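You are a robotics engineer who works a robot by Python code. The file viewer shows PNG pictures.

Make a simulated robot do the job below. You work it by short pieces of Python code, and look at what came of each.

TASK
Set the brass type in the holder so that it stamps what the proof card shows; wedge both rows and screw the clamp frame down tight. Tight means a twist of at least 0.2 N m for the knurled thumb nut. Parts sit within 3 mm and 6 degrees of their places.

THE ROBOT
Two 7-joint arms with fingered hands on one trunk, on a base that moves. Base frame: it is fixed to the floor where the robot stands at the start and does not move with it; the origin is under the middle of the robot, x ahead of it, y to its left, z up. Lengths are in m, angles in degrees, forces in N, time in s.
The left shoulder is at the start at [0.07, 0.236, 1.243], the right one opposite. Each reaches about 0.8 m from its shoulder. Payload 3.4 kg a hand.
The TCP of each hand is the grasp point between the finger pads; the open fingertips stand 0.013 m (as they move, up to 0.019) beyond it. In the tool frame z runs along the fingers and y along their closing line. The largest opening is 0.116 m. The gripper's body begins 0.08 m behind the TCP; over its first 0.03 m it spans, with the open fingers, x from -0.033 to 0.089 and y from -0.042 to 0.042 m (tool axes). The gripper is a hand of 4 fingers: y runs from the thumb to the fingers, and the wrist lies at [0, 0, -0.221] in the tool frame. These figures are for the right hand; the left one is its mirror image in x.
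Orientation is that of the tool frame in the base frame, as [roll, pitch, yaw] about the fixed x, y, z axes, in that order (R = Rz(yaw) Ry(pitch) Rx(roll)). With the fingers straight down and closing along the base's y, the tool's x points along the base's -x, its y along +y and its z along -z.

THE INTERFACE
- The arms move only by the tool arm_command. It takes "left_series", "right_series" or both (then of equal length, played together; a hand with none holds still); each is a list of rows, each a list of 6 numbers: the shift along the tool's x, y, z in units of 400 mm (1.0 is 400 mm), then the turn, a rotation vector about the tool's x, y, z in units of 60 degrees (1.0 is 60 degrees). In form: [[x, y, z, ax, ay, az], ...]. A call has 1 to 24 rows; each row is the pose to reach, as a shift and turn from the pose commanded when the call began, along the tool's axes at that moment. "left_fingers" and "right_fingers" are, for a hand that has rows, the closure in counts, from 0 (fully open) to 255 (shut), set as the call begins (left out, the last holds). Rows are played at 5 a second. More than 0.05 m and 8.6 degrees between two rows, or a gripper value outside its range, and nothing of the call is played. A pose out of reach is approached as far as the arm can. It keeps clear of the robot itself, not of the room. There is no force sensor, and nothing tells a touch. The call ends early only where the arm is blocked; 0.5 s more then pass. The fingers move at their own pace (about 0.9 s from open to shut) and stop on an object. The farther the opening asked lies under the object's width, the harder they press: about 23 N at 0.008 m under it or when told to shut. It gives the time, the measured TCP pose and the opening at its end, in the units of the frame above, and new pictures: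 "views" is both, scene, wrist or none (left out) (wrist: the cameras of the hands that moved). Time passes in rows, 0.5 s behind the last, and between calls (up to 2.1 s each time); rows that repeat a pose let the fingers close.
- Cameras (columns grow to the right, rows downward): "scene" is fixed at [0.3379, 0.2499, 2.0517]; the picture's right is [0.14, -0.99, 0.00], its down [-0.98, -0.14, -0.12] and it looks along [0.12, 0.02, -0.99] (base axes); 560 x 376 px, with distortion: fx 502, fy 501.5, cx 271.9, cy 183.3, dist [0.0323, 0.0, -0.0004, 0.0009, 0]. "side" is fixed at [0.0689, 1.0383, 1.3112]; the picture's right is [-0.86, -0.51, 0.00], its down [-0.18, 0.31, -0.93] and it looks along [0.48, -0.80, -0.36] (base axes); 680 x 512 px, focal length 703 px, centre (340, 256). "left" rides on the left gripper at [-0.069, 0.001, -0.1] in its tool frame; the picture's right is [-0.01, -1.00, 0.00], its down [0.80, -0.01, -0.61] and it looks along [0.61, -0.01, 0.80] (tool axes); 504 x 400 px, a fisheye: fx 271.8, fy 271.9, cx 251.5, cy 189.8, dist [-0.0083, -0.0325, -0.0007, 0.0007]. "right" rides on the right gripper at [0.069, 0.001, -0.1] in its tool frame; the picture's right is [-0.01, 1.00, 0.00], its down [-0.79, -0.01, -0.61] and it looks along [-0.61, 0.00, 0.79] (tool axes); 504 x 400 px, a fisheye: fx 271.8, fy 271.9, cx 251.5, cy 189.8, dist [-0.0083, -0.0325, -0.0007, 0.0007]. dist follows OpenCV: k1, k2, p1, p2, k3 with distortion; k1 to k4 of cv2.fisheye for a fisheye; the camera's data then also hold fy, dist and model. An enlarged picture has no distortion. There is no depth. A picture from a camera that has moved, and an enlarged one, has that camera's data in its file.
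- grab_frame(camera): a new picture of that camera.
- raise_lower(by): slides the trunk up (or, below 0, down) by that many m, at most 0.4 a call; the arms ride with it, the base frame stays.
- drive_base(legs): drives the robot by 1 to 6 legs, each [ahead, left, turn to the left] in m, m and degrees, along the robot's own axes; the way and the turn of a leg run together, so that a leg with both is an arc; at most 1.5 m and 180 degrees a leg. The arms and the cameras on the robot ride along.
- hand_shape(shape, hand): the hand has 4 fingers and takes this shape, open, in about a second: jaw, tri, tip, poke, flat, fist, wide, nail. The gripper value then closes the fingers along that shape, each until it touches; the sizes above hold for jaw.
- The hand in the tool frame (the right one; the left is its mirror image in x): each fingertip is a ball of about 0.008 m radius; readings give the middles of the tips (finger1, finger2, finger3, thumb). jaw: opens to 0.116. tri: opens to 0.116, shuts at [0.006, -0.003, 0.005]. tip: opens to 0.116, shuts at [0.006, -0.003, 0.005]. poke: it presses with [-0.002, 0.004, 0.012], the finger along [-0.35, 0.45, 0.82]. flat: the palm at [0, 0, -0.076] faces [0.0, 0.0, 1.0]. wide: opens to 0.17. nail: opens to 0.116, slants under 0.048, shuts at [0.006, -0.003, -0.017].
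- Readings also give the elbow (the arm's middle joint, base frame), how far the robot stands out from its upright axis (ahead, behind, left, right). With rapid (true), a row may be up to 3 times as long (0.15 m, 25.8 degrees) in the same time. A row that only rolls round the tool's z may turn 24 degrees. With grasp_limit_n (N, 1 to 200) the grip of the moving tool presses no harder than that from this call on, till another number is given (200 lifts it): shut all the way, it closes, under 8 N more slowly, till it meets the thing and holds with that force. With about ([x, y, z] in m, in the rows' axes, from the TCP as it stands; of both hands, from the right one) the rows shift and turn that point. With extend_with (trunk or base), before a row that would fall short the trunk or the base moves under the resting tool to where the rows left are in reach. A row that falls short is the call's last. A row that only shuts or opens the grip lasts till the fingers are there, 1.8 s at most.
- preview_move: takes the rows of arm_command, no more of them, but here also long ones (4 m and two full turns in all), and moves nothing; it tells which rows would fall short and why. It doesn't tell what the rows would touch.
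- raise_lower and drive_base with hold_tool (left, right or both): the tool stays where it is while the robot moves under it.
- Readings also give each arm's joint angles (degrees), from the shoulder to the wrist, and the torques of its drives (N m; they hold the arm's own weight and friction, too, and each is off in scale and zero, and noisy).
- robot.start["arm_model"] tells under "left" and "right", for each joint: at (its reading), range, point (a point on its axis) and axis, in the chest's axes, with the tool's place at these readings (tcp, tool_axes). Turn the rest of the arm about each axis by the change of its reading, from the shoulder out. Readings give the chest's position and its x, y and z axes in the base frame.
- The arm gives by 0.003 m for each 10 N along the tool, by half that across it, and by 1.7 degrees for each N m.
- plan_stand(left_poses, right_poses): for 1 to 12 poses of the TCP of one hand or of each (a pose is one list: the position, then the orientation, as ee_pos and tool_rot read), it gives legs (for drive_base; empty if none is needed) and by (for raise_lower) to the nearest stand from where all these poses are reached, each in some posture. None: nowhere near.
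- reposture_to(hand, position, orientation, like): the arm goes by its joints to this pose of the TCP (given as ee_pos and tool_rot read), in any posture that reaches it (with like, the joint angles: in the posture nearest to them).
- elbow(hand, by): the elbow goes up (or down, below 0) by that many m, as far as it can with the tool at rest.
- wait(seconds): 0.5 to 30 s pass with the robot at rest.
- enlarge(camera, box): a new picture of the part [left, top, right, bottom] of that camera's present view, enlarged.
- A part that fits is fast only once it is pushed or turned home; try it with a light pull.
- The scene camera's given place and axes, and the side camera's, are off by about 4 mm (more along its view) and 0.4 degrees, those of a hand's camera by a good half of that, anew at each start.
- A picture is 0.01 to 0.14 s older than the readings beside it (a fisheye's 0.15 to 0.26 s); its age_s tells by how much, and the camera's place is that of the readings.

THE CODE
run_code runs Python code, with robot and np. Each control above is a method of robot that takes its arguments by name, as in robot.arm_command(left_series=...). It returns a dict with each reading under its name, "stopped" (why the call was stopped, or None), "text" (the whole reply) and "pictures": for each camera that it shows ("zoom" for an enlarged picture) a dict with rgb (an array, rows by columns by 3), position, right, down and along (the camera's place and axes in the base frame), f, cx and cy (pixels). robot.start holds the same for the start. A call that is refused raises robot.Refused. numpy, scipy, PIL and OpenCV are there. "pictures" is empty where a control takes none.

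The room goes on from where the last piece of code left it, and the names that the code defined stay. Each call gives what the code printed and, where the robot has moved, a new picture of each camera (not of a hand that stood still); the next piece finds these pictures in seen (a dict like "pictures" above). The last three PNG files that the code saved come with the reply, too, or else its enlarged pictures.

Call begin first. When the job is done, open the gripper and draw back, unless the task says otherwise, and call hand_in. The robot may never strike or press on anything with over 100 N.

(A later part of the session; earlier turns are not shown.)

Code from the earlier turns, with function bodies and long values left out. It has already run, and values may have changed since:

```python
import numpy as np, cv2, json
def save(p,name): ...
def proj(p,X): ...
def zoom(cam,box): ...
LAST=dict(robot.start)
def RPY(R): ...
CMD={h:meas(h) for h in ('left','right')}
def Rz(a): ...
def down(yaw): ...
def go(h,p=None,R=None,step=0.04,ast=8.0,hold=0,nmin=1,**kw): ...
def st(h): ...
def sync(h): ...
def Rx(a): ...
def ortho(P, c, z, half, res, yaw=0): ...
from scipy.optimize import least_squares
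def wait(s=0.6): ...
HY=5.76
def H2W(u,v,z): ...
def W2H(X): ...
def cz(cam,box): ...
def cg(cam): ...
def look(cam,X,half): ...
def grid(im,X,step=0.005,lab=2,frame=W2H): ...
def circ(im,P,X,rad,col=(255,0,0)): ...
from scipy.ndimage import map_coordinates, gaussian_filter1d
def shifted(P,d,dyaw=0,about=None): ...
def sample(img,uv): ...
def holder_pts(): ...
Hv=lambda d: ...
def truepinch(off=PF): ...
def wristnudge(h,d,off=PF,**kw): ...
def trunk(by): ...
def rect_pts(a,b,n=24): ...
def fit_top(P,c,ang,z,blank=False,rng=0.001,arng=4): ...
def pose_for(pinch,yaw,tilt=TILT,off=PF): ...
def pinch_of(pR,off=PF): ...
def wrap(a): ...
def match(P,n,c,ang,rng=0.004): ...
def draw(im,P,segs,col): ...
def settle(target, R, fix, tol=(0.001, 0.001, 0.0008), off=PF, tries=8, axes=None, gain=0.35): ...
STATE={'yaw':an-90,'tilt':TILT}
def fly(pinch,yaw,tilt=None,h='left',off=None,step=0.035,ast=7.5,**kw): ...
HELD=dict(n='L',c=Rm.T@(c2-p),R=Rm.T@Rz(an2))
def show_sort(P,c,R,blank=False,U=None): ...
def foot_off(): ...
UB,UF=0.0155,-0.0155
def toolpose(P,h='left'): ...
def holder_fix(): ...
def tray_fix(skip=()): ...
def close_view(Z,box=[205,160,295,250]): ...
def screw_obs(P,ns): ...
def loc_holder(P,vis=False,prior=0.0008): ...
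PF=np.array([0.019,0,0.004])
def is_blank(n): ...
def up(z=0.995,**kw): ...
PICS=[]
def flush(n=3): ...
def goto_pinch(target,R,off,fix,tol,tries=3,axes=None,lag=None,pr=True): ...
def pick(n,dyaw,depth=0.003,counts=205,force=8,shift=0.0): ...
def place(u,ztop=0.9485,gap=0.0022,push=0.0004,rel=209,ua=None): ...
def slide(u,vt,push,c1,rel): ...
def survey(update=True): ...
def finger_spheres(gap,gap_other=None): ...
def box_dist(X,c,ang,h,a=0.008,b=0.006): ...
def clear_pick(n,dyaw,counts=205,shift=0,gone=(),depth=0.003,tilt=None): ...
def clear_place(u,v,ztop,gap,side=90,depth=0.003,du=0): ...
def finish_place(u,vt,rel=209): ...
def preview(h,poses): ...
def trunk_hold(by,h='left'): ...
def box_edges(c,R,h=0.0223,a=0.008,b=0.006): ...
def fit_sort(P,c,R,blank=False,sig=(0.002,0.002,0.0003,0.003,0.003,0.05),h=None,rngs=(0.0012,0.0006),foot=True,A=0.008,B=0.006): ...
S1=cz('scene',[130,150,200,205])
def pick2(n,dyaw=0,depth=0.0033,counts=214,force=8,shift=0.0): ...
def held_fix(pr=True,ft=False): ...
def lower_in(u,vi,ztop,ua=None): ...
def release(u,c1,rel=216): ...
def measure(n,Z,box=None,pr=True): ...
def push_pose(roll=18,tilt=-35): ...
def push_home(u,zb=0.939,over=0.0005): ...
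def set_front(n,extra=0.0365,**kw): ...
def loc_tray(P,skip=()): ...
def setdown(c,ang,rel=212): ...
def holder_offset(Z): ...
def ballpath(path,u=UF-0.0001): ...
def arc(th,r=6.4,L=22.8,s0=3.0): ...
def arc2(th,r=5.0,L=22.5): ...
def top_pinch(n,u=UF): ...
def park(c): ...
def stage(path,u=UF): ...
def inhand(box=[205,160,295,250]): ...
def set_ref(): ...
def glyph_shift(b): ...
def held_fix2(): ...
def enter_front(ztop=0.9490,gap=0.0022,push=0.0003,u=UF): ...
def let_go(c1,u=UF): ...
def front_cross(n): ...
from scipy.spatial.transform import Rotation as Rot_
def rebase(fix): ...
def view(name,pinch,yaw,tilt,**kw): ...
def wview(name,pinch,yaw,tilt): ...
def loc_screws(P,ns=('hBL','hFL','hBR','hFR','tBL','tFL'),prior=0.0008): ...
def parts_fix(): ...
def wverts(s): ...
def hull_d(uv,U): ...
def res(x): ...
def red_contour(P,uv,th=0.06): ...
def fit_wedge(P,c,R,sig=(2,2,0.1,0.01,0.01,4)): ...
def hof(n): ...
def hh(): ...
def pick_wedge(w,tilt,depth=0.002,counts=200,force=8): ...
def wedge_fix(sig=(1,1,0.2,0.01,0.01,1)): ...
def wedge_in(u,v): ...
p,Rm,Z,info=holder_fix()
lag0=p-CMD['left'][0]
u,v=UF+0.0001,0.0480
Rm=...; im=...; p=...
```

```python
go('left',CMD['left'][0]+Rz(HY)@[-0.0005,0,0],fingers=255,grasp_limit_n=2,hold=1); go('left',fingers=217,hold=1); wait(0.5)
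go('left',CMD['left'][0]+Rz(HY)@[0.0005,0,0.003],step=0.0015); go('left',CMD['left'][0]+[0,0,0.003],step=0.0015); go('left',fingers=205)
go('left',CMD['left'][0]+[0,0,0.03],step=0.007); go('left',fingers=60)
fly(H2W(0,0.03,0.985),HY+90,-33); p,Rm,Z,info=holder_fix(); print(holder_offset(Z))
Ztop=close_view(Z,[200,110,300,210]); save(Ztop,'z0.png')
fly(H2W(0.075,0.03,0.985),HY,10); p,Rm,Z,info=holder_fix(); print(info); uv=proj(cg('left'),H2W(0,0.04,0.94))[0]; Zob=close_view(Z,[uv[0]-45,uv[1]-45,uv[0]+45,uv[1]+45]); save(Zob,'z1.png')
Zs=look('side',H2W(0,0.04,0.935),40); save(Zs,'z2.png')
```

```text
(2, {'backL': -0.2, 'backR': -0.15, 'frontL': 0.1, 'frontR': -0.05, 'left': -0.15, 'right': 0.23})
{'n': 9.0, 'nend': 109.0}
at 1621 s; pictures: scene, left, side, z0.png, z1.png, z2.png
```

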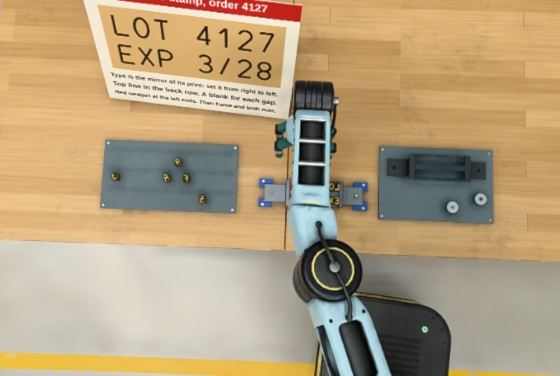

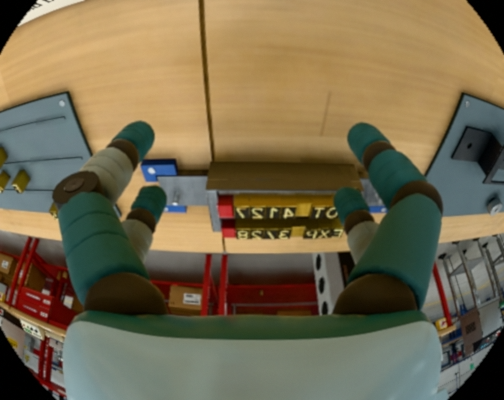

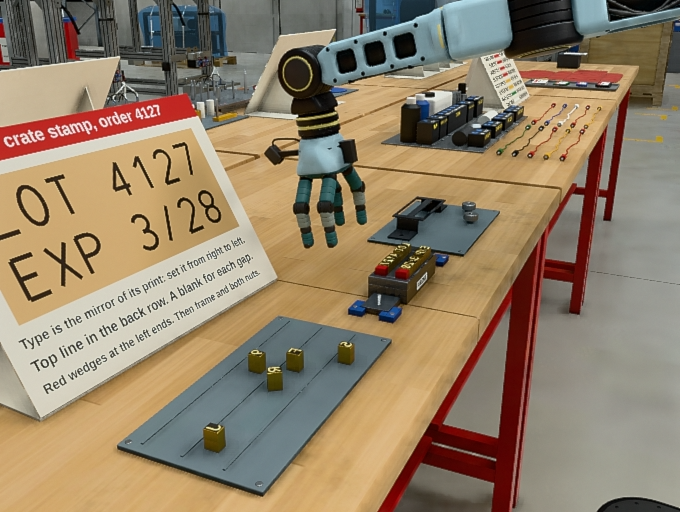

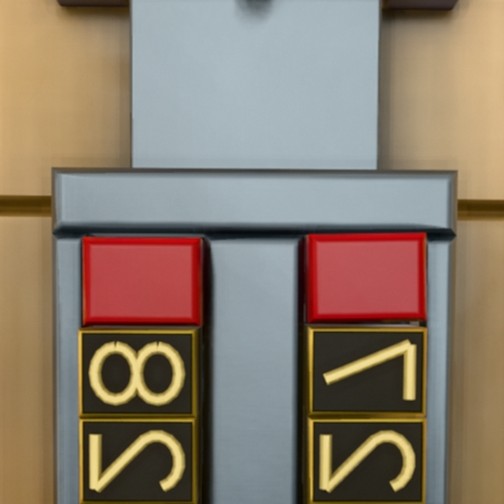

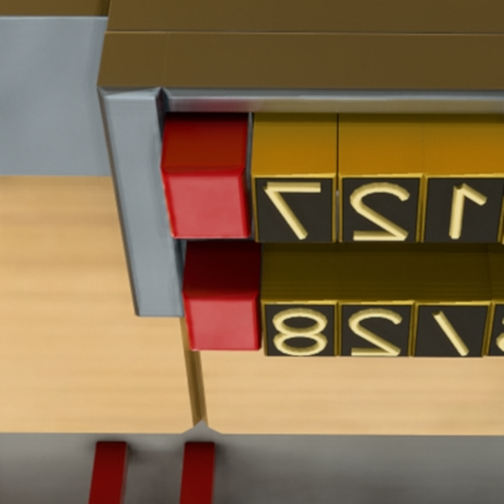

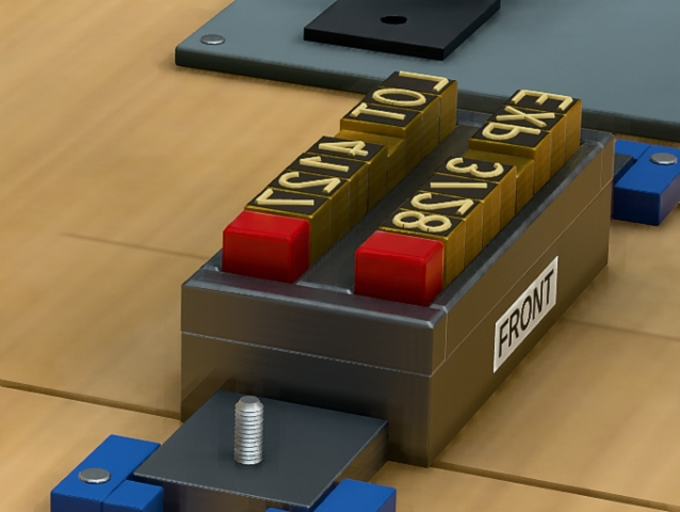

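```python
fly(H2W(UB,0.0495,0.985),HY+90,-12,fingers=255,grasp_limit_n=20); R=CMD['left'][1]
for u in (UB,UF):
    fly(H2W(u,0.0493,0.97),HY+90,-12)
    p,Rm,Z,ea=goto_pinch(H2W(u,0.0493,0.958),R,PF,holder_fix,(0.0008,0.0008,0.001),axes=Rz(HY)); lag0=p-CMD['left'][0]
    for dz in (-0.005,-0.003,-0.003):
        go('left',CMD['left'][0]+[0,0,dz],step=0.0015); p,Rm,Z,info=holder_fix()
        print((W2H(p+Rm@PF)*1000).round(1),'extra',Hv(p-CMD['left'][0]-lag0),LAST['left_fingertips'][1:3],LAST['left_joint torques'])
    PICS.append(look('side',H2W(0,0.04,0.94),30)['rgb'])
    go('left',CMD['left'][0]+[0,0,0.02],step=0.005)
fly(H2W(0,0.03,0.985),HY+90,-33,fingers=60); p,Rm,Z,info=holder_fix(); print(holder_offset(Z))
save(np.hstack([Ztop['rgb'],close_view(Z,[200,110,300,210])['rgb']]),'z1.png')
save(np.hstack([Zs['rgb'],look('side',H2W(0,0.04,0.935),40)['rgb']]),'z2.png'); flush(2)
```

```text
err [ 0.1 -0.3 -0.5] tries 2 {'n': 63.0, 'nend': 200.0}
[ 16.5  48.9 954. ] extra [ 0.94 -0.05  1.5 ] [[0.0182, 0.0046, 0.0034], [0.0199, -0.0051, 0.003]] [7.48, 2.0, 5.74, 0.21, -0.17, 0.13, 0.04]
[ 16.7  48.9 953.7] extra [ 1.18 -0.06  4.11] [[0.0182, 0.0046, 0.0034], [0.0199, -0.0051, 0.003]] [6.3, -0.36, 4.52, 0.55, 0.1, -0.58, 0.04]
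[ 16.7  49.  953.4] extra [1.07 0.07 6.73] [[0.0182, 0.0046, 0.0034], [0.0199, -0.0051, 0.003]] [3.88, -0.01, 2.53, 1.25, 0.37, -0.58, 0.03]
   err [-0.2 -0.6 -0.1] tries 2 {'n': 59.0, 'nend': 208.0}
[-15.8  49.7 953.3] extra [-0.1   1.01  0.38] [[0.0182, 0.0046, 0.0034], [0.0199, -0.0051, 0.003]] [6.43, 1.99, 5.33, 0.75, -0.13, 0.09, 0.02]
[-15.7  50.3 953.2] extra [-0.04  1.65  3.26] [[0.0182, 0.0046, 0.0034], [0.0199, -0.0051, 0.003]] [4.73, -0.99, 3.91, 1.86, 0.45, -0.73, 0.04]
[-15.8  50.2 953. ] extra [-0.16  1.58  6.05] [[0.0182, 0.0046, 0.0034], [0.0199, -0.0051, 0.003]] [3.38, -0.9, 2.66, 2.06, 0.64, -0.87, 0.05]
(2, {'backL': -0.02, 'backR': 0.0, 'frontL': -0.1, 'frontR': -0.15, 'left': 0.05, 'right': 0.1})
at 1642 s; pictures: scene, left, side, z1.png, z2.png, z0.png
```

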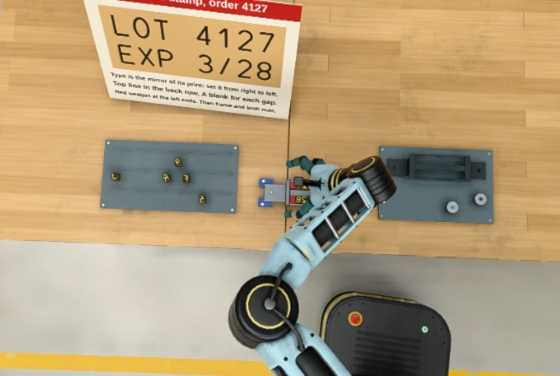

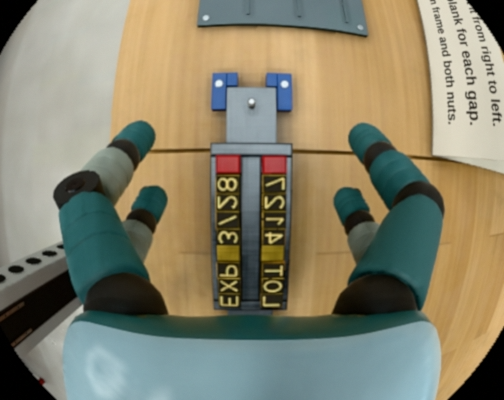

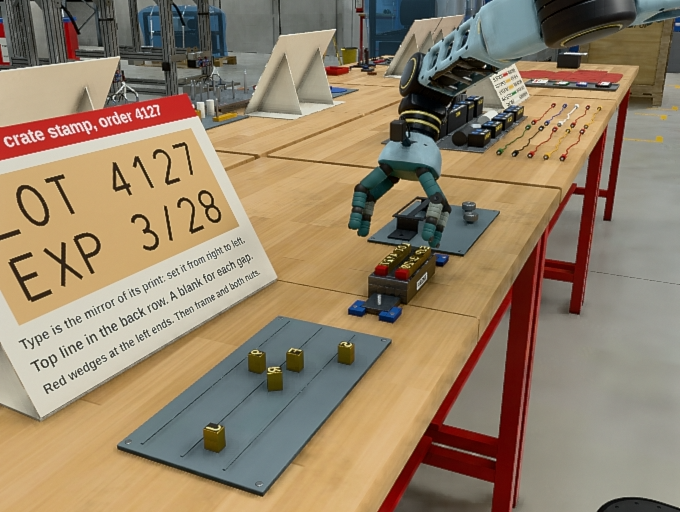

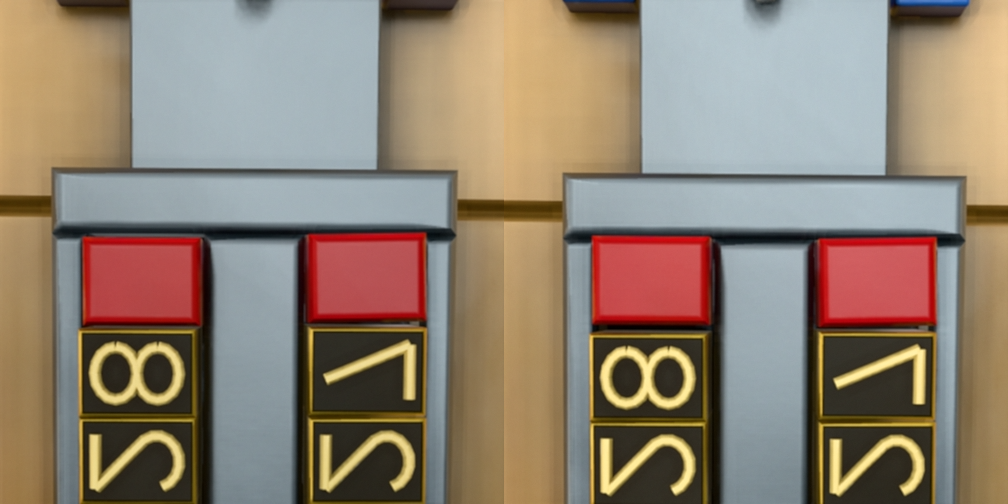

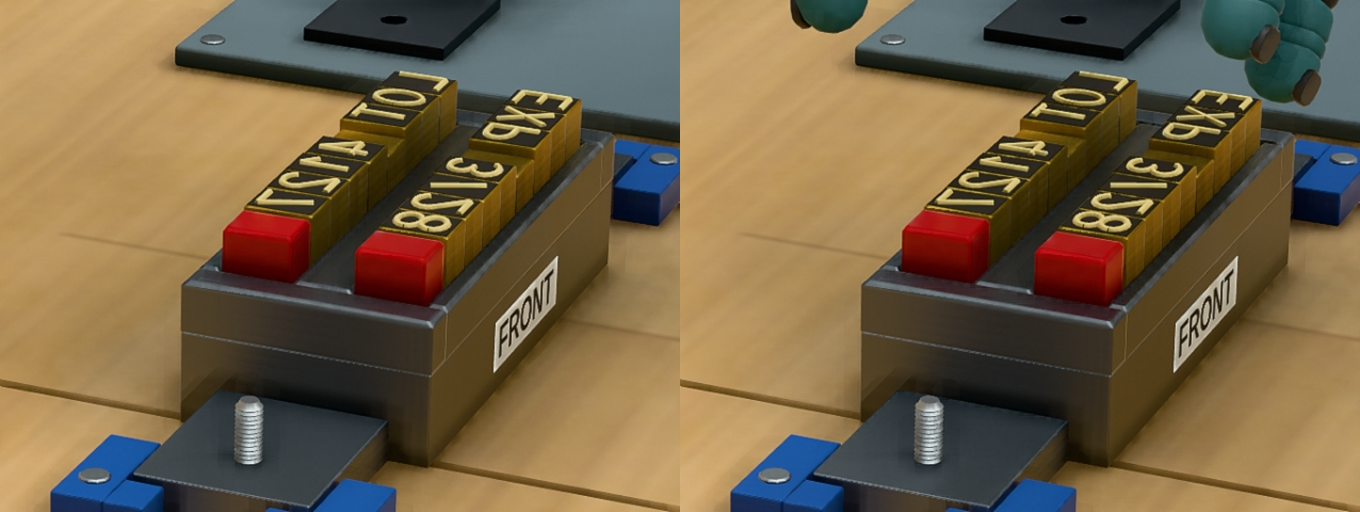

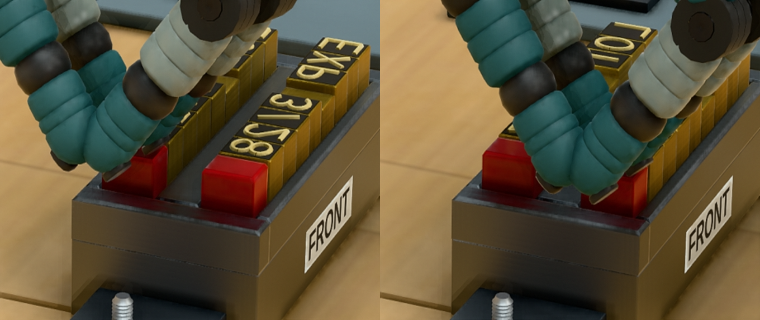

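```python
FV={}
def fview(name,pinch,yaw,tilt,**kw):
    fly(pinch,yaw,tilt,**kw); wait(0.6); Z=cz('left',[70,0,430,320]); dd,info=loc_screws(Z,('hBL','hFL','hBR','hFR','tBL','tFL')); print(name,(dd*1000).round(1),info)
    FV[name]=dict(dd=dd,Z=shifted(Z,dd)); return FV[name]
def fzoom(name,key,X,half):
    Z=FV[name]['Z']; uv=proj(cg('left'),X)[0]; b=close_view(Z,[max(0,uv[0]-half),max(0,uv[1]-half),max(0,uv[0]-half)+2*half,max(0,uv[1]-half)+2*half]); FV[name][key]=b; return b
up(1.0); go('left',fingers=0)
fview('mid',H2W(0.058,-0.265,0.99),HY,-37); a=fzoom('mid','L',H2W(0.07,-0.19,0.92),55); b=fzoom('mid','R',H2W(0.07,-0.345,0.92),55); st('left')
save(FV['mid']['Z'],'z0.png'); save(np.hstack([a['rgb'],b['rgb']]),'z1.png')
im,X=ortho(FV['mid']['Z'],H2W(0.04,-0.27,0),0.9332,(0.08,0.135),0.0002,HY); save(grid(im,X,0.005),'z2.png')
```

```text
mid [1.  1.2 0.5] {'n': 1, 'res': 0.04}
left t 1648.2 pos [ 0.5717 -0.0899  1.0061] yaw 6.1 err [ 0.7 -2.2  1.5] [ 0.1 -0.2  0.3] gap 0.1157 J [85.8, 30.1, -112.3, 98.6, -139.1, 63.7, 5.0]
at 1648 s; pictures: scene, left, side, z0.png, z1.png, z2.png
```

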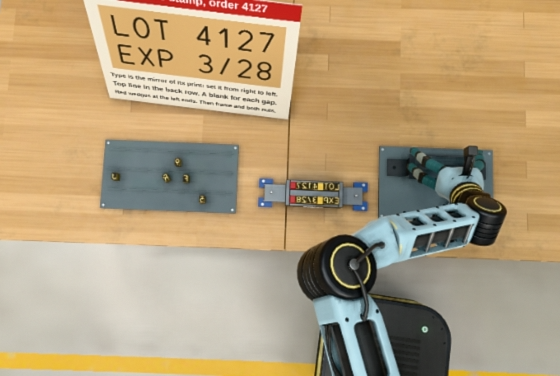

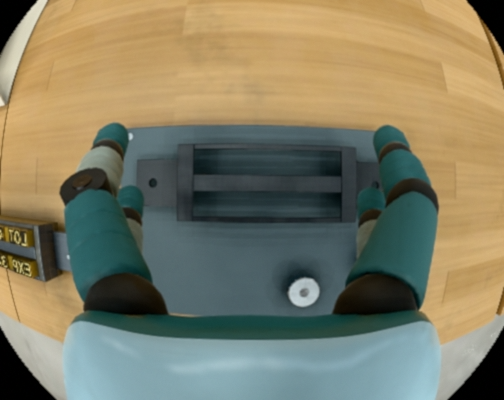

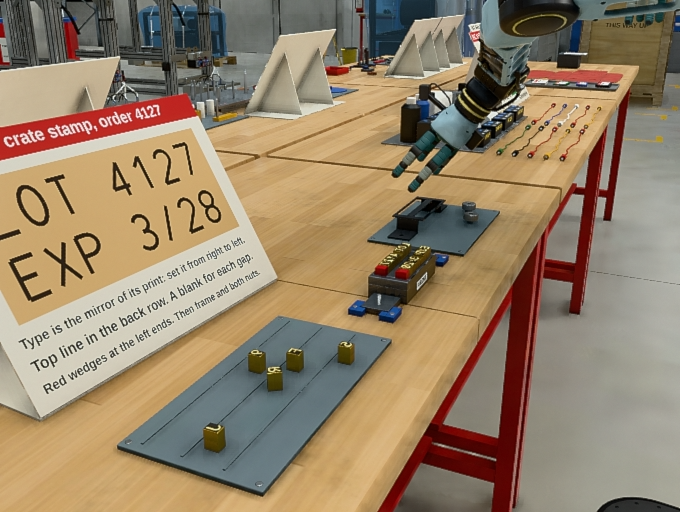

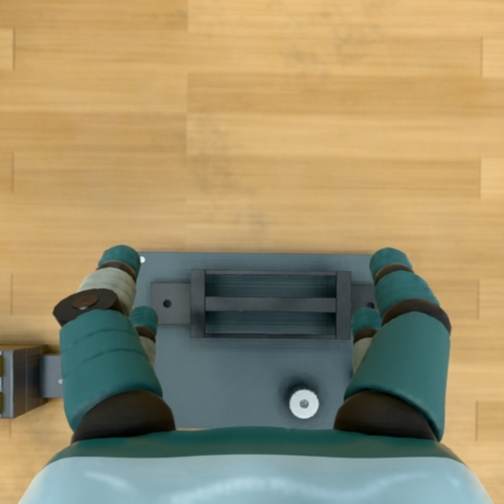

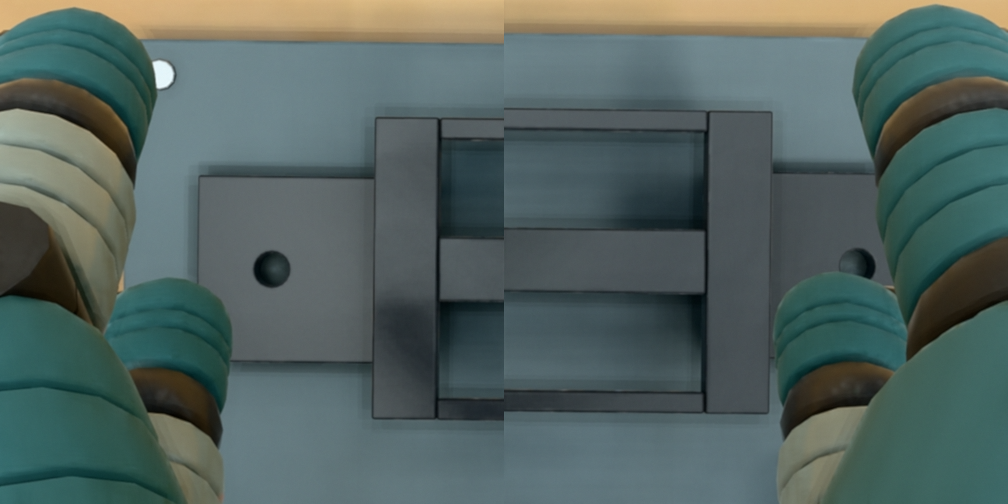

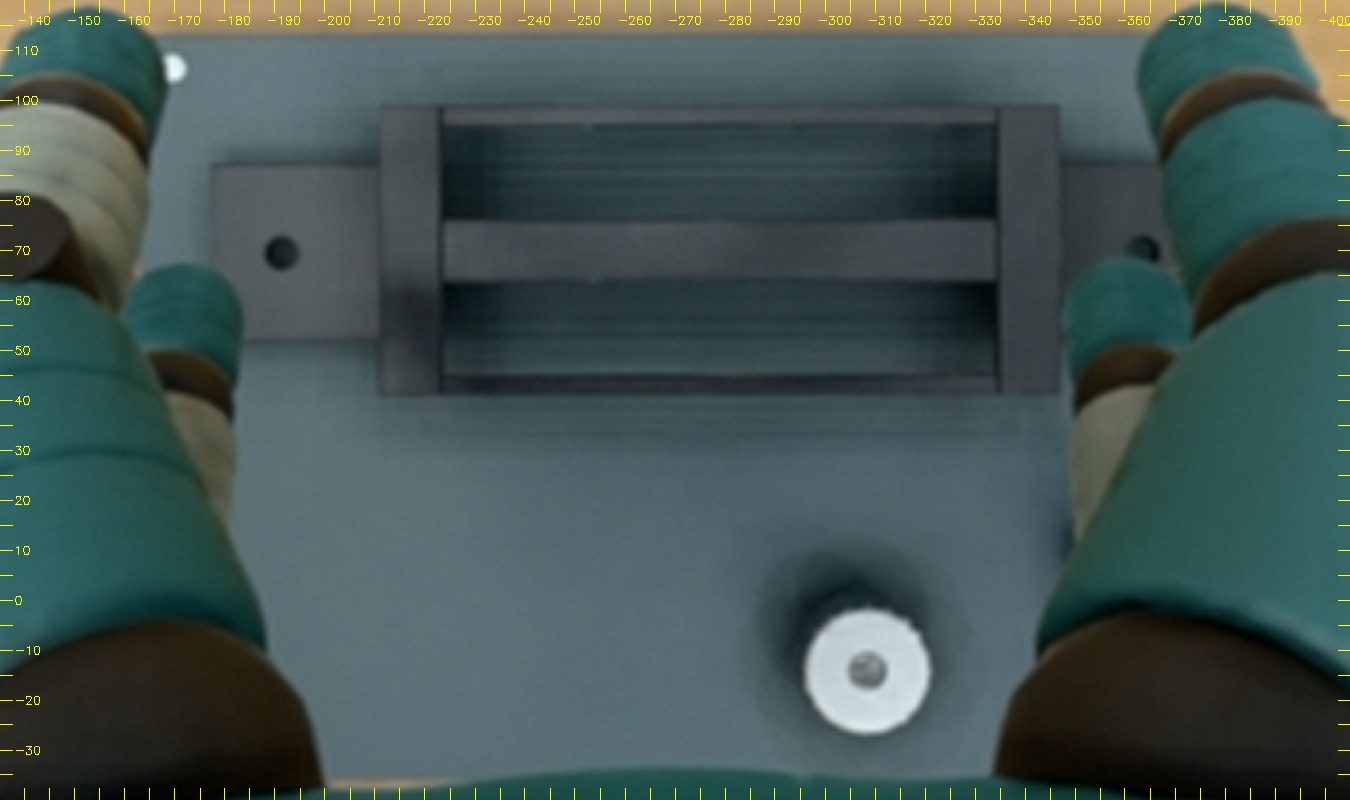

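```python
go('left',fingers=0)
fview('obL',H2W(0.135,-0.215,0.975),HY,8); a=fzoom('obL','L',H2W(0.085,-0.205,0.92),45)
fview('obR',H2W(0.135,-0.335,0.975),HY,8); b=fzoom('obR','R',H2W(0.085,-0.350,0.92),45); st('left')
save(np.hstack([a['rgb'],b['rgb']]),'z0.png')
fview('nut',H2W(0.055,-0.335,0.975),HY,0); a=fzoom('nut','n1',H2W(-0.02,-0.309,0.915),35); b=fzoom('nut','n2',H2W(0.003,-0.37,0.915),35)
save(np.hstack([a['rgb'],b['rgb']]),'z1.png')
save(look('side',H2W(0.03,-0.28,0.92),70),'z2.png')
```

```text
NOTE: left hand out of reach, approached as far as the arm can row 5 (row 5: the arm is stretched; short by 0.005 m and 2.0 degrees)
STOPPED/SHORT None (array([-15.5655, -13.2333,   5.7832]), array([ 0.6565, -9.3818,  0.157 ]))
Traceback (most recent call last):
  File "code119", line 2, in <module>
    fview('obL',H2W(0.135,-0.215,0.975),HY,8); a=fzoom('obL','L',H2W(0.085,-0.205,0.92),45)
    ~~~~~^^^^^^^^^^^^^^^^^^^^^^^^^^^^^^^^^^^^
  File "code118", line 3, in fview
    fly(pinch,yaw,tilt,**kw); wait(0.6); Z=cz('left',[70,0,430,320]); dd,info=loc_screws(Z,('hBL','hFL','hBR','hFR','tBL','tFL')); print(name,(dd*1000).round(1),info)
    ~~~^^^^^^^^^^^^^^^^^^^^^
  File "code24", line 10, in fly
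    if r['bad']: raise RuntimeError('move fell short')
                 ^^^^^^^^^^^^^^^^^^^^^^^^^^^^^^^^^^^^^
RuntimeError: move fell short
at 1650 s; pictures: scene, left, side
```

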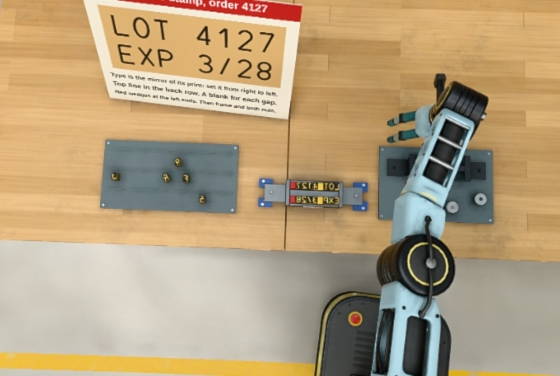

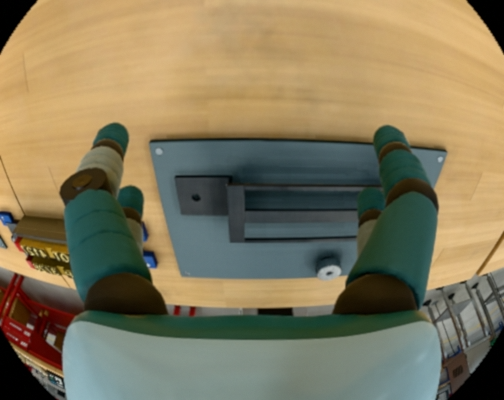

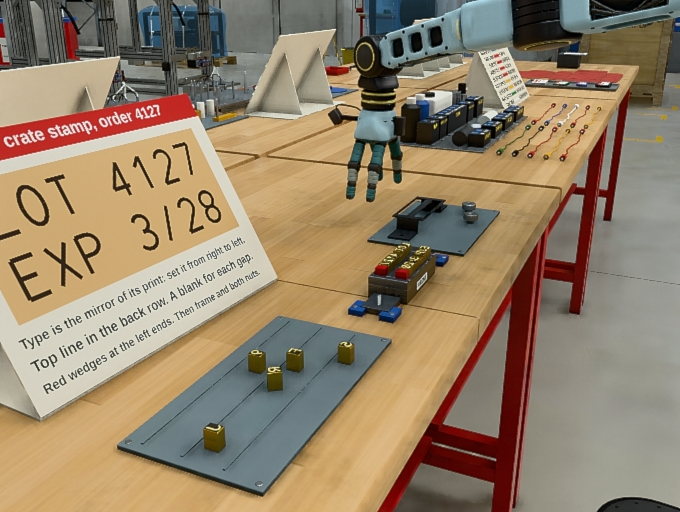

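```python
sync('left'); R=CMD['left'][1]; t=np.degrees(np.arcsin(R[2,0])); STATE.update(yaw=HY,tilt=t); print(t)
wait(0.6); Z=cz('left',[100,20,400,320]); dd,info=loc_screws(Z); print(dd,info); FV['obL']=dict(dd=dd,Z=shifted(Z,dd))
a=fzoom('obL','L',H2W(0.08,-0.205,0.92),42); save(a,'z0.png')
fview('nut',H2W(0.035,-0.335,0.975),HY,-8); a=fzoom('nut','n1',H2W(-0.02,-0.309,0.915),35); b=fzoom('nut','n2',H2W(0.003,-0.37,0.915),35); st('left')
save(np.hstack([a['rgb'],b['rgb']]),'z1.png')
save(look('side',H2W(0.03,-0.28,0.92),70),'z2.png')
FC=H2W(0.070,-0.279,0.9332)
for yw in (90,-90):
    preview('left',[(FC+[0,0,0.08],down(HY+yw)),(FC,down(HY+yw)),(FC+[0,0,0.08],down(HY+yw)),(H2W(0,0,1.01),down(HY+yw)),(H2W(0,0,0.936),down(HY+yw))])
```

```text
-1.4
[ 0.0002 -0.0002  0.0007] {'n': 2, 'res': 0.21}
nut [-0.7 -0.4  0.1] {'n': 1, 'res': 0.03}
left t 1652.6 pos [ 0.5608 -0.1576  0.9819] yaw 5.8 err [0.2 1.5 0.3] [ 0.4  0.  -0. ] gap 0.1157 J [83.1, 11.3, -105.2, 66.1, -97.5, 68.7, -25.8]
every row is in reach
left fingertips at the last pose, as now bent (base frame): [[0.406, 0.182, 0.932], [0.41, 0.144, 0.933], [0.541, 0.157, 0.932], [0.538, 0.195, 0.932]]
every row is in reach
left fingertips at the last pose, as now bent (base frame): [[0.541, 0.157, 0.932], [0.538, 0.195, 0.933], [0.406, 0.182, 0.932], [0.41, 0.144, 0.932]]
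at 1653 s; pictures: scene, left, side, z0.png, z1.png, z2.png
```

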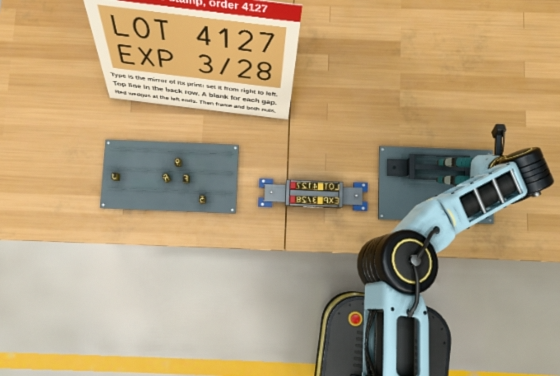

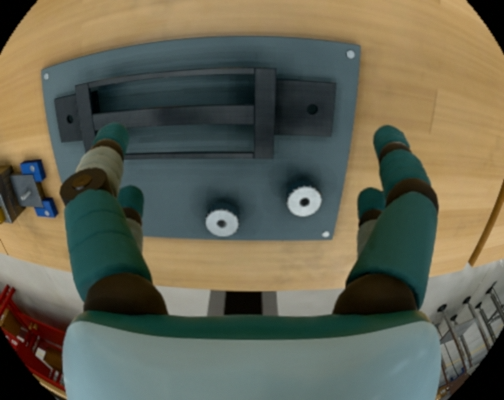

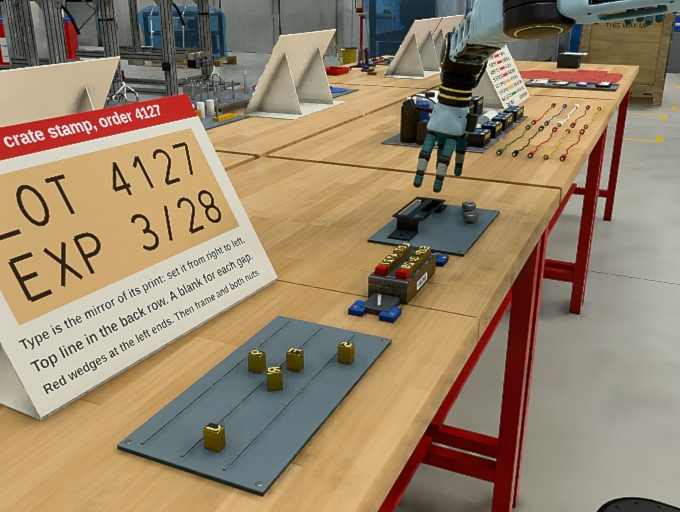

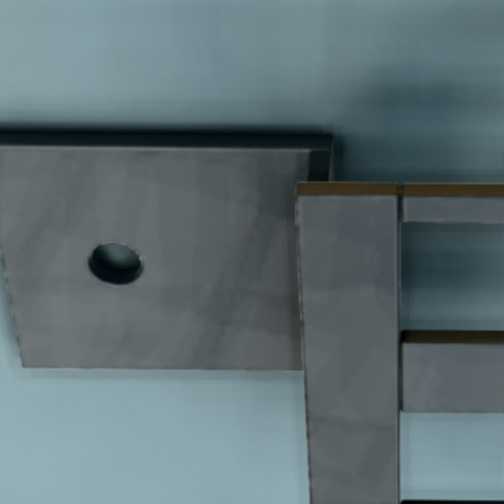

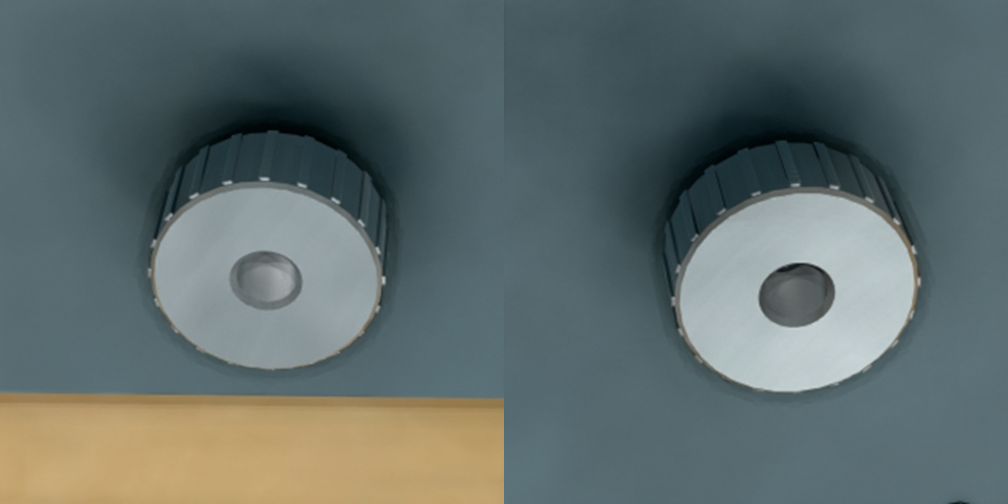

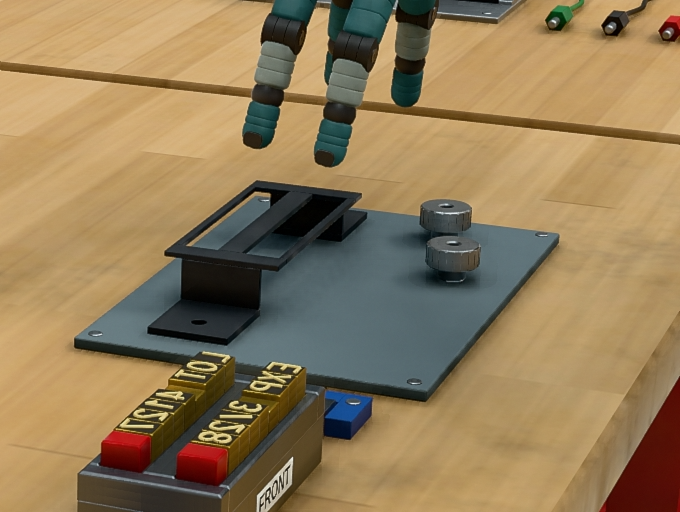

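```python
SV={}
def sview(name,pinch,yaw,tilt,X):
    fly(pinch,yaw,tilt); p,Rm,Z,info=holder_fix(); print(name,info,holder_offset(Z)); uv=proj(cg('left'),X)[0]
    SV[name]=close_view(Z,[uv[0]-30,uv[1]-30,uv[0]+30,uv[1]+30]); return SV[name]
up(1.0)
SR=H2W(0,-0.096,0.9235); SL=H2W(0,0.096,0.9235); ims=[]
for name,pin,yw,tl,X in (('R1',H2W(0,-0.085,0.975),HY+90,-37,SR),('R2',H2W(0,-0.12,0.975),HY,-10,SR),('L2',H2W(0.01,0.07,0.975),HY,-10,SL),('L1',H2W(0,0.085,0.975),HY+90,-37,SL)):
    b=sview(name,pin,yw,tl,X); im,XX=ortho(b,X,0.9235,0.01,0.00005,HY); ims.append(grid(im,XX,0.001,2)); PICS.append(b['rgb'])
save(np.hstack(ims),'z1.png'); save(np.hstack(PICS),'z0.png'); PICS.clear()
```

```text
R1 {'n': 158.0, 'nend': 434.0} (3, {'backL': 0.1, 'backR': 0.0, 'frontL': -0.2, 'frontR': -0.35, 'left': 0.35, 'right': -0.25})
R2 {'n': 42.0, 'nend': 213.0} (2, {'backL': -0.05, 'backR': 0.1, 'frontR': 0.23, 'right': -0.1})
L2 {'n': 40.0, 'nend': 213.0} (2, {'backR': 0.8, 'frontL': 0.0, 'left': -0.4, 'right': -1.3})
L1 {'n': 87.0, 'nend': 224.0} (2, {'backL': -0.35, 'frontL': -0.05, 'left': 0.05})
at 1667 s; pictures: scene, left, side, z1.png
```

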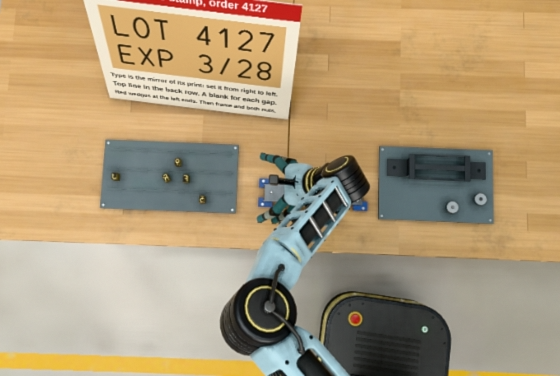

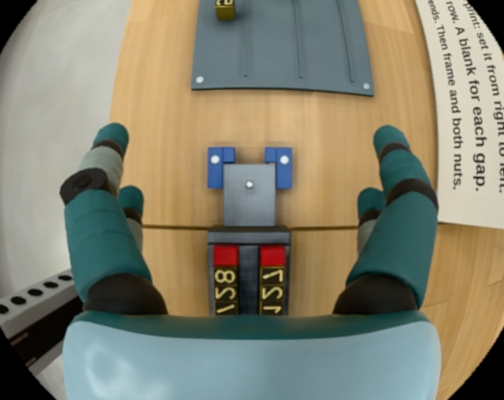

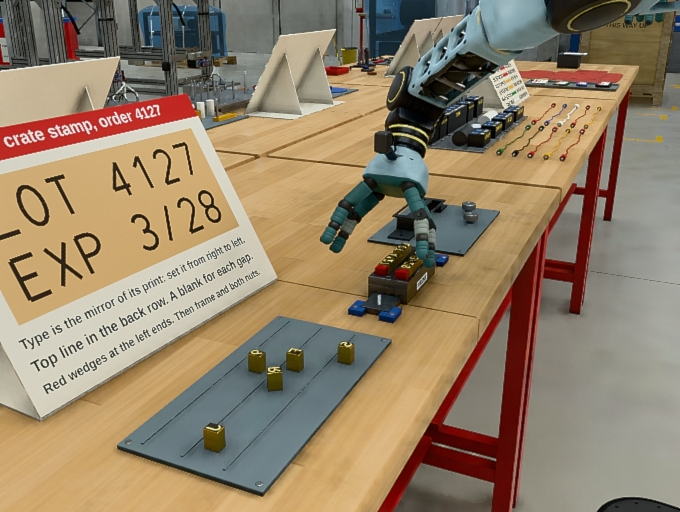

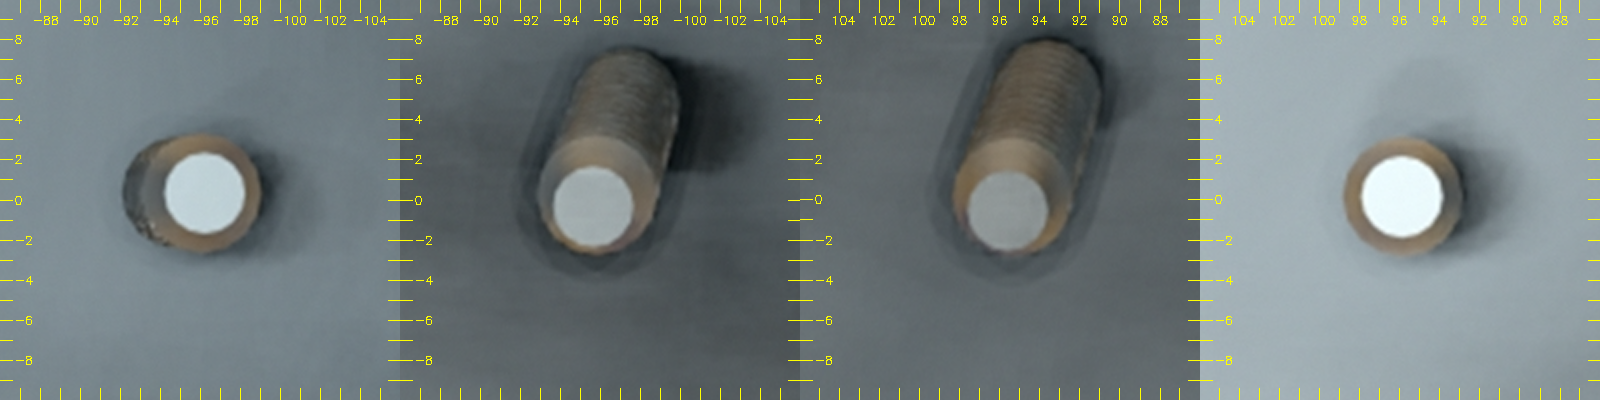

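```python
FD=np.array([28.8,68.0,6.0,25.0,55.7,3.0])*1e-3
def frame_edges(D=FD):
    A,B,w0,w1,L,T=D; P=[];N=[]
    for s in (1,-1):
        for v in np.linspace(-0.9,0.9,25): P.append([s*A,v*B]); N.append([s,0])
        for v in np.linspace(-0.85,0.85,20):
            P.append([s*w1,v*L]); N.append([-s,0]); P.append([s*w0,v*L]); N.append([s,0])
        for t in (1,-1):
            for u in np.linspace(0.0225,0.0275,4): P.append([s*u,t*B]); N.append([0,t])
            for u in np.linspace(0.009,0.0225,6): P.append([s*u,t*L]); N.append([0,-t])
    return np.c_[P,np.zeros(len(P))],np.c_[N,np.zeros(len(P))]
def frame_sil(P,c,R,D=FD):
    p,n=frame_edges(D); X=c+p@R.T; Nw=n@R.T; vis=((np.array(P['position'])-X)*Nw).sum(1)>0
    return X-np.outer(vis*D[5],R[:,2]),Nw
def fit_frame(P,c,R,sig=(3,3,1,0.01,0.01,2),fitD=False,rngs=(0.002,0.0008)):
    img=cv2.GaussianBlur(P['rgb'].astype(np.float32),(0,0),0.6); H_,W_=img.shape[:2]; sig=np.array(sig,float); x=np.zeros(12)
    def mk(x): return c+R@x[:3]*1e-3,R@Rot_.from_rotvec(np.radians(x[3:6])).as_matrix(),FD+x[6:]*1e-3
    for rng in rngs:
        X,Nw=frame_sil(P,*mk(x)); t=np.arange(-rng-0.001,rng+0.00101,0.0001)
        uv=proj(P,(X[:,None]+Nw[:,None]*t[None,:,None]).reshape(-1,3)).reshape(len(X),len(t),2)
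        ok=(uv[...,0].min(1)>1)&(uv[...,0].max(1)<W_-2)&(uv[...,1].min(1)>1)&(uv[...,1].max(1)<H_-2)
        col=sample(img,uv); g=gaussian_filter1d(col[...,1],2.0,axis=1,order=1); g[:,:10]=0; g[:,-10:]=0; j=g.argmax(1); I=np.arange(len(X))
        ci=col[I,np.clip(j-8,0,len(t)-1)]; co=col[I,np.clip(j+8,0,len(t)-1)]
        good=ok&(g[I,j]>1.5)&((ci[:,1]-ci[:,0])<0.2*ci[:,1]+4)&((co[:,1]-co[:,0])<0.38*co[:,1])
        U=uv[I,j]
        def res(x):
            X,Nw=frame_sil(P,*mk(x)); a=proj(P,X); T=proj(P,X+np.cross(R[:,2],Nw)*0.001)-a; T/=np.linalg.norm(T,axis=1)[:,None]
            return np.r_[((U-a)[:,0]*T[:,1]-(U-a)[:,1]*T[:,0])[good]/0.6,x[:6]/sig,x[6:]/(0.3 if fitD else 0.001)]
        s=least_squares(res,x,loss='soft_l1'); x=s.x
    c1,R1,D=mk(x); im=P['rgb'].copy(); X,Nw=frame_sil(P,c1,R1,D); f=np.abs(s.fun[:good.sum()])
    for q in proj(P,X): cv2.circle(im,tuple(q.round().astype(int)),1,(255,0,0),-1)
    for q in U[good][f<1.5]: cv2.circle(im,tuple(q.round().astype(int)),1,(0,255,0),-1)
    return c1,R1,dict(x=x[:6].round(2),D=(D*1000).round(2) if fitD else None,n=int((f<1.5).sum())),im
up(1.0); Z0=np.zeros(3)
fly(FC+[0,0,0.07],HY+90,0,off=Z0,fingers=90); fly(FC+[0,0,0.028],HY+90,0,off=Z0,step=0.015); st('left')
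wait(0.6); Z=cz('left',[130,40,370,300]); dd,info=loc_screws(Z,('tBL','tFL','tBR','tFR')); print(dd,info)
c1,R1,inf,im=fit_frame(Z,FC,Rz(HY),fitD=True); print((W2H(c1)*1000).round(1),inf); save(cv2.resize(im,None,fx=2,fy=2),'z0.png')
```

```text
left t 1672.8 pos [ 0.5734 -0.0987  0.9592] yaw 95.3 err [ 1.8  3.  -2. ] [ 0.5  0.  -0.5] gap 0.0757 J [76.7, 13.7, -98.2, 53.9, -94.3, 73.4, 47.4]
[0. 0. 0.] {'n': 0, 'res': -1}
[  71.  -280.1  932.7] {'x': array([ 0.97, -1.09, -0.5 ,  0.  ,  0.  , -0.04]), 'D': array([28.99, 67.89,  6.23, 25.07, 55.58,  2.94]), 'n': 114}
at 1673 s; pictures: scene, left, side, z0.png
```

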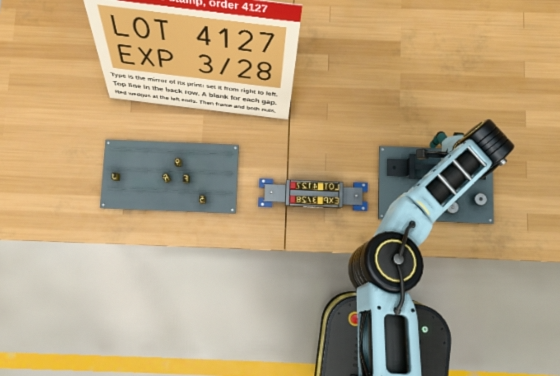

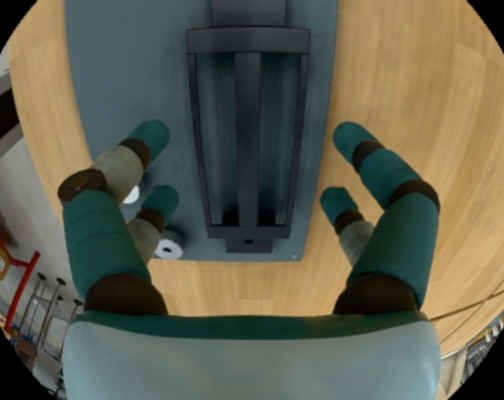

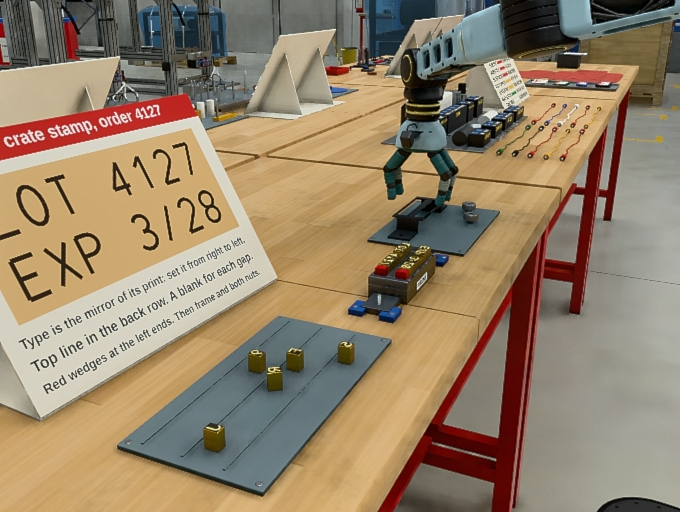

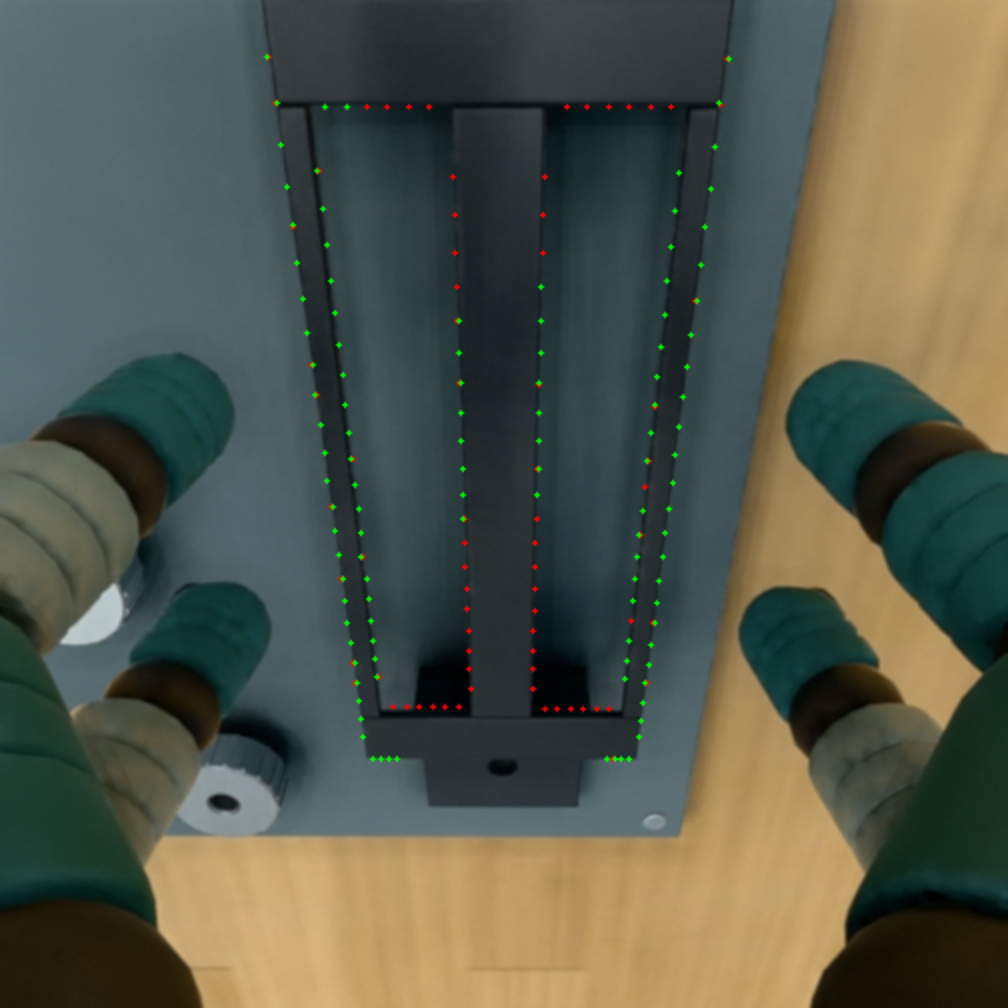

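```python
FD=np.array([28.85,68.0,6.15,25.0,55.65,3.0])*1e-3
trunk_hold(-0.06)
FC=H2W(0.0705,-0.2797,0.9331); FI={}
def frame_fix():
    wait(0.6); Z=cz('left',[110,10,390,290]); c1,R1,inf,im=fit_frame(Z,FC,Rz(HY),sig=(3,3,0.5,0.01,0.01,1),rngs=(0.003,0.001)); FI.update(im=im,R=R1)
    Z=shifted(Z,FC-c1); p,R=toolpose(Z); return p,R,Z,inf
R=down(HY+90); BALL=np.array([0,0,0.005])
p,Rm,Z,ea=goto_pinch(FC+[0,0,0.012],R,BALL,frame_fix,(0.001,0.001,0.001),axes=Rz(HY),tries=3)
p,Rm,Z,ea=goto_pinch(FC+[0,0,-0.0015],R,BALL,frame_fix,(0.0006,0.001,0.0005),axes=Rz(HY),tries=5,lag=p-CMD['left'][0]); st('left'); print(RPY(Rz(-HY-90)@Rm))
PICS.append(FI['im']); S0=look('side',FC,45)
go('left',fingers=255,grasp_limit_n=14,hold=1); p,Rm,Z,inf=frame_fix(); print(LAST['left_fingertips'],inf); PICS.append(FI['im'])
HELD.update(n='frame',c=Rm.T@(FC-p),R=Rm.T@FI['R']); print(HELD['c'])
S1=look('side',FC,45)
go('left',CMD['left'][0]+[0,0,0.006],step=0.0015); wait(0.6)
Z=cz('left',[110,10,390,290]); p,Rm=toolpose(Z); c1,R1,inf,im=fit_frame(Z,p+Rm@HELD['c'],Rm@HELD['R'],sig=(2,2,1,1,1,1)); print(inf); PICS.append(im)
save(np.hstack(PICS),'z0.png'); PICS.clear(); save(np.hstack([S0['rgb'],S1['rgb'],look('side',FC,45)['rgb']]),'z1.png')
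```

```text
None (array([ 1.1572,  2.1112, -0.2   ]), array([ 0.3883,  0.1388, -0.2596])) [0.0028, -0.2005, 1.2781] [83.5, 17.2, -97.6, 61.4, -91.2, 78.7, 50.3] [0.3403, 0.0912, 1.2446]
Traceback (most recent call last):
  File "code123", line 8, in <module>
    p,Rm,Z,ea=goto_pinch(FC+[0,0,0.012],R,BALL,frame_fix,(0.001,0.001,0.001),axes=Rz(HY),tries=3)
              ~~~~~~~~~~^^^^^^^^^^^^^^^^^^^^^^^^^^^^^^^^^^^^^^^^^^^^^^^^^^^^^^^^^^^^^^^^^^^^^^^^^
  File "code32", line 10, in goto_pinch
    if np.linalg.norm(e)>0.005: raise RuntimeError('large error')
                                ^^^^^^^^^^^^^^^^^^^^^^^^^^^^^^^^^
RuntimeError: large error
at 1677 s; pictures: scene, right, left, side, 3367_zoom.png
```

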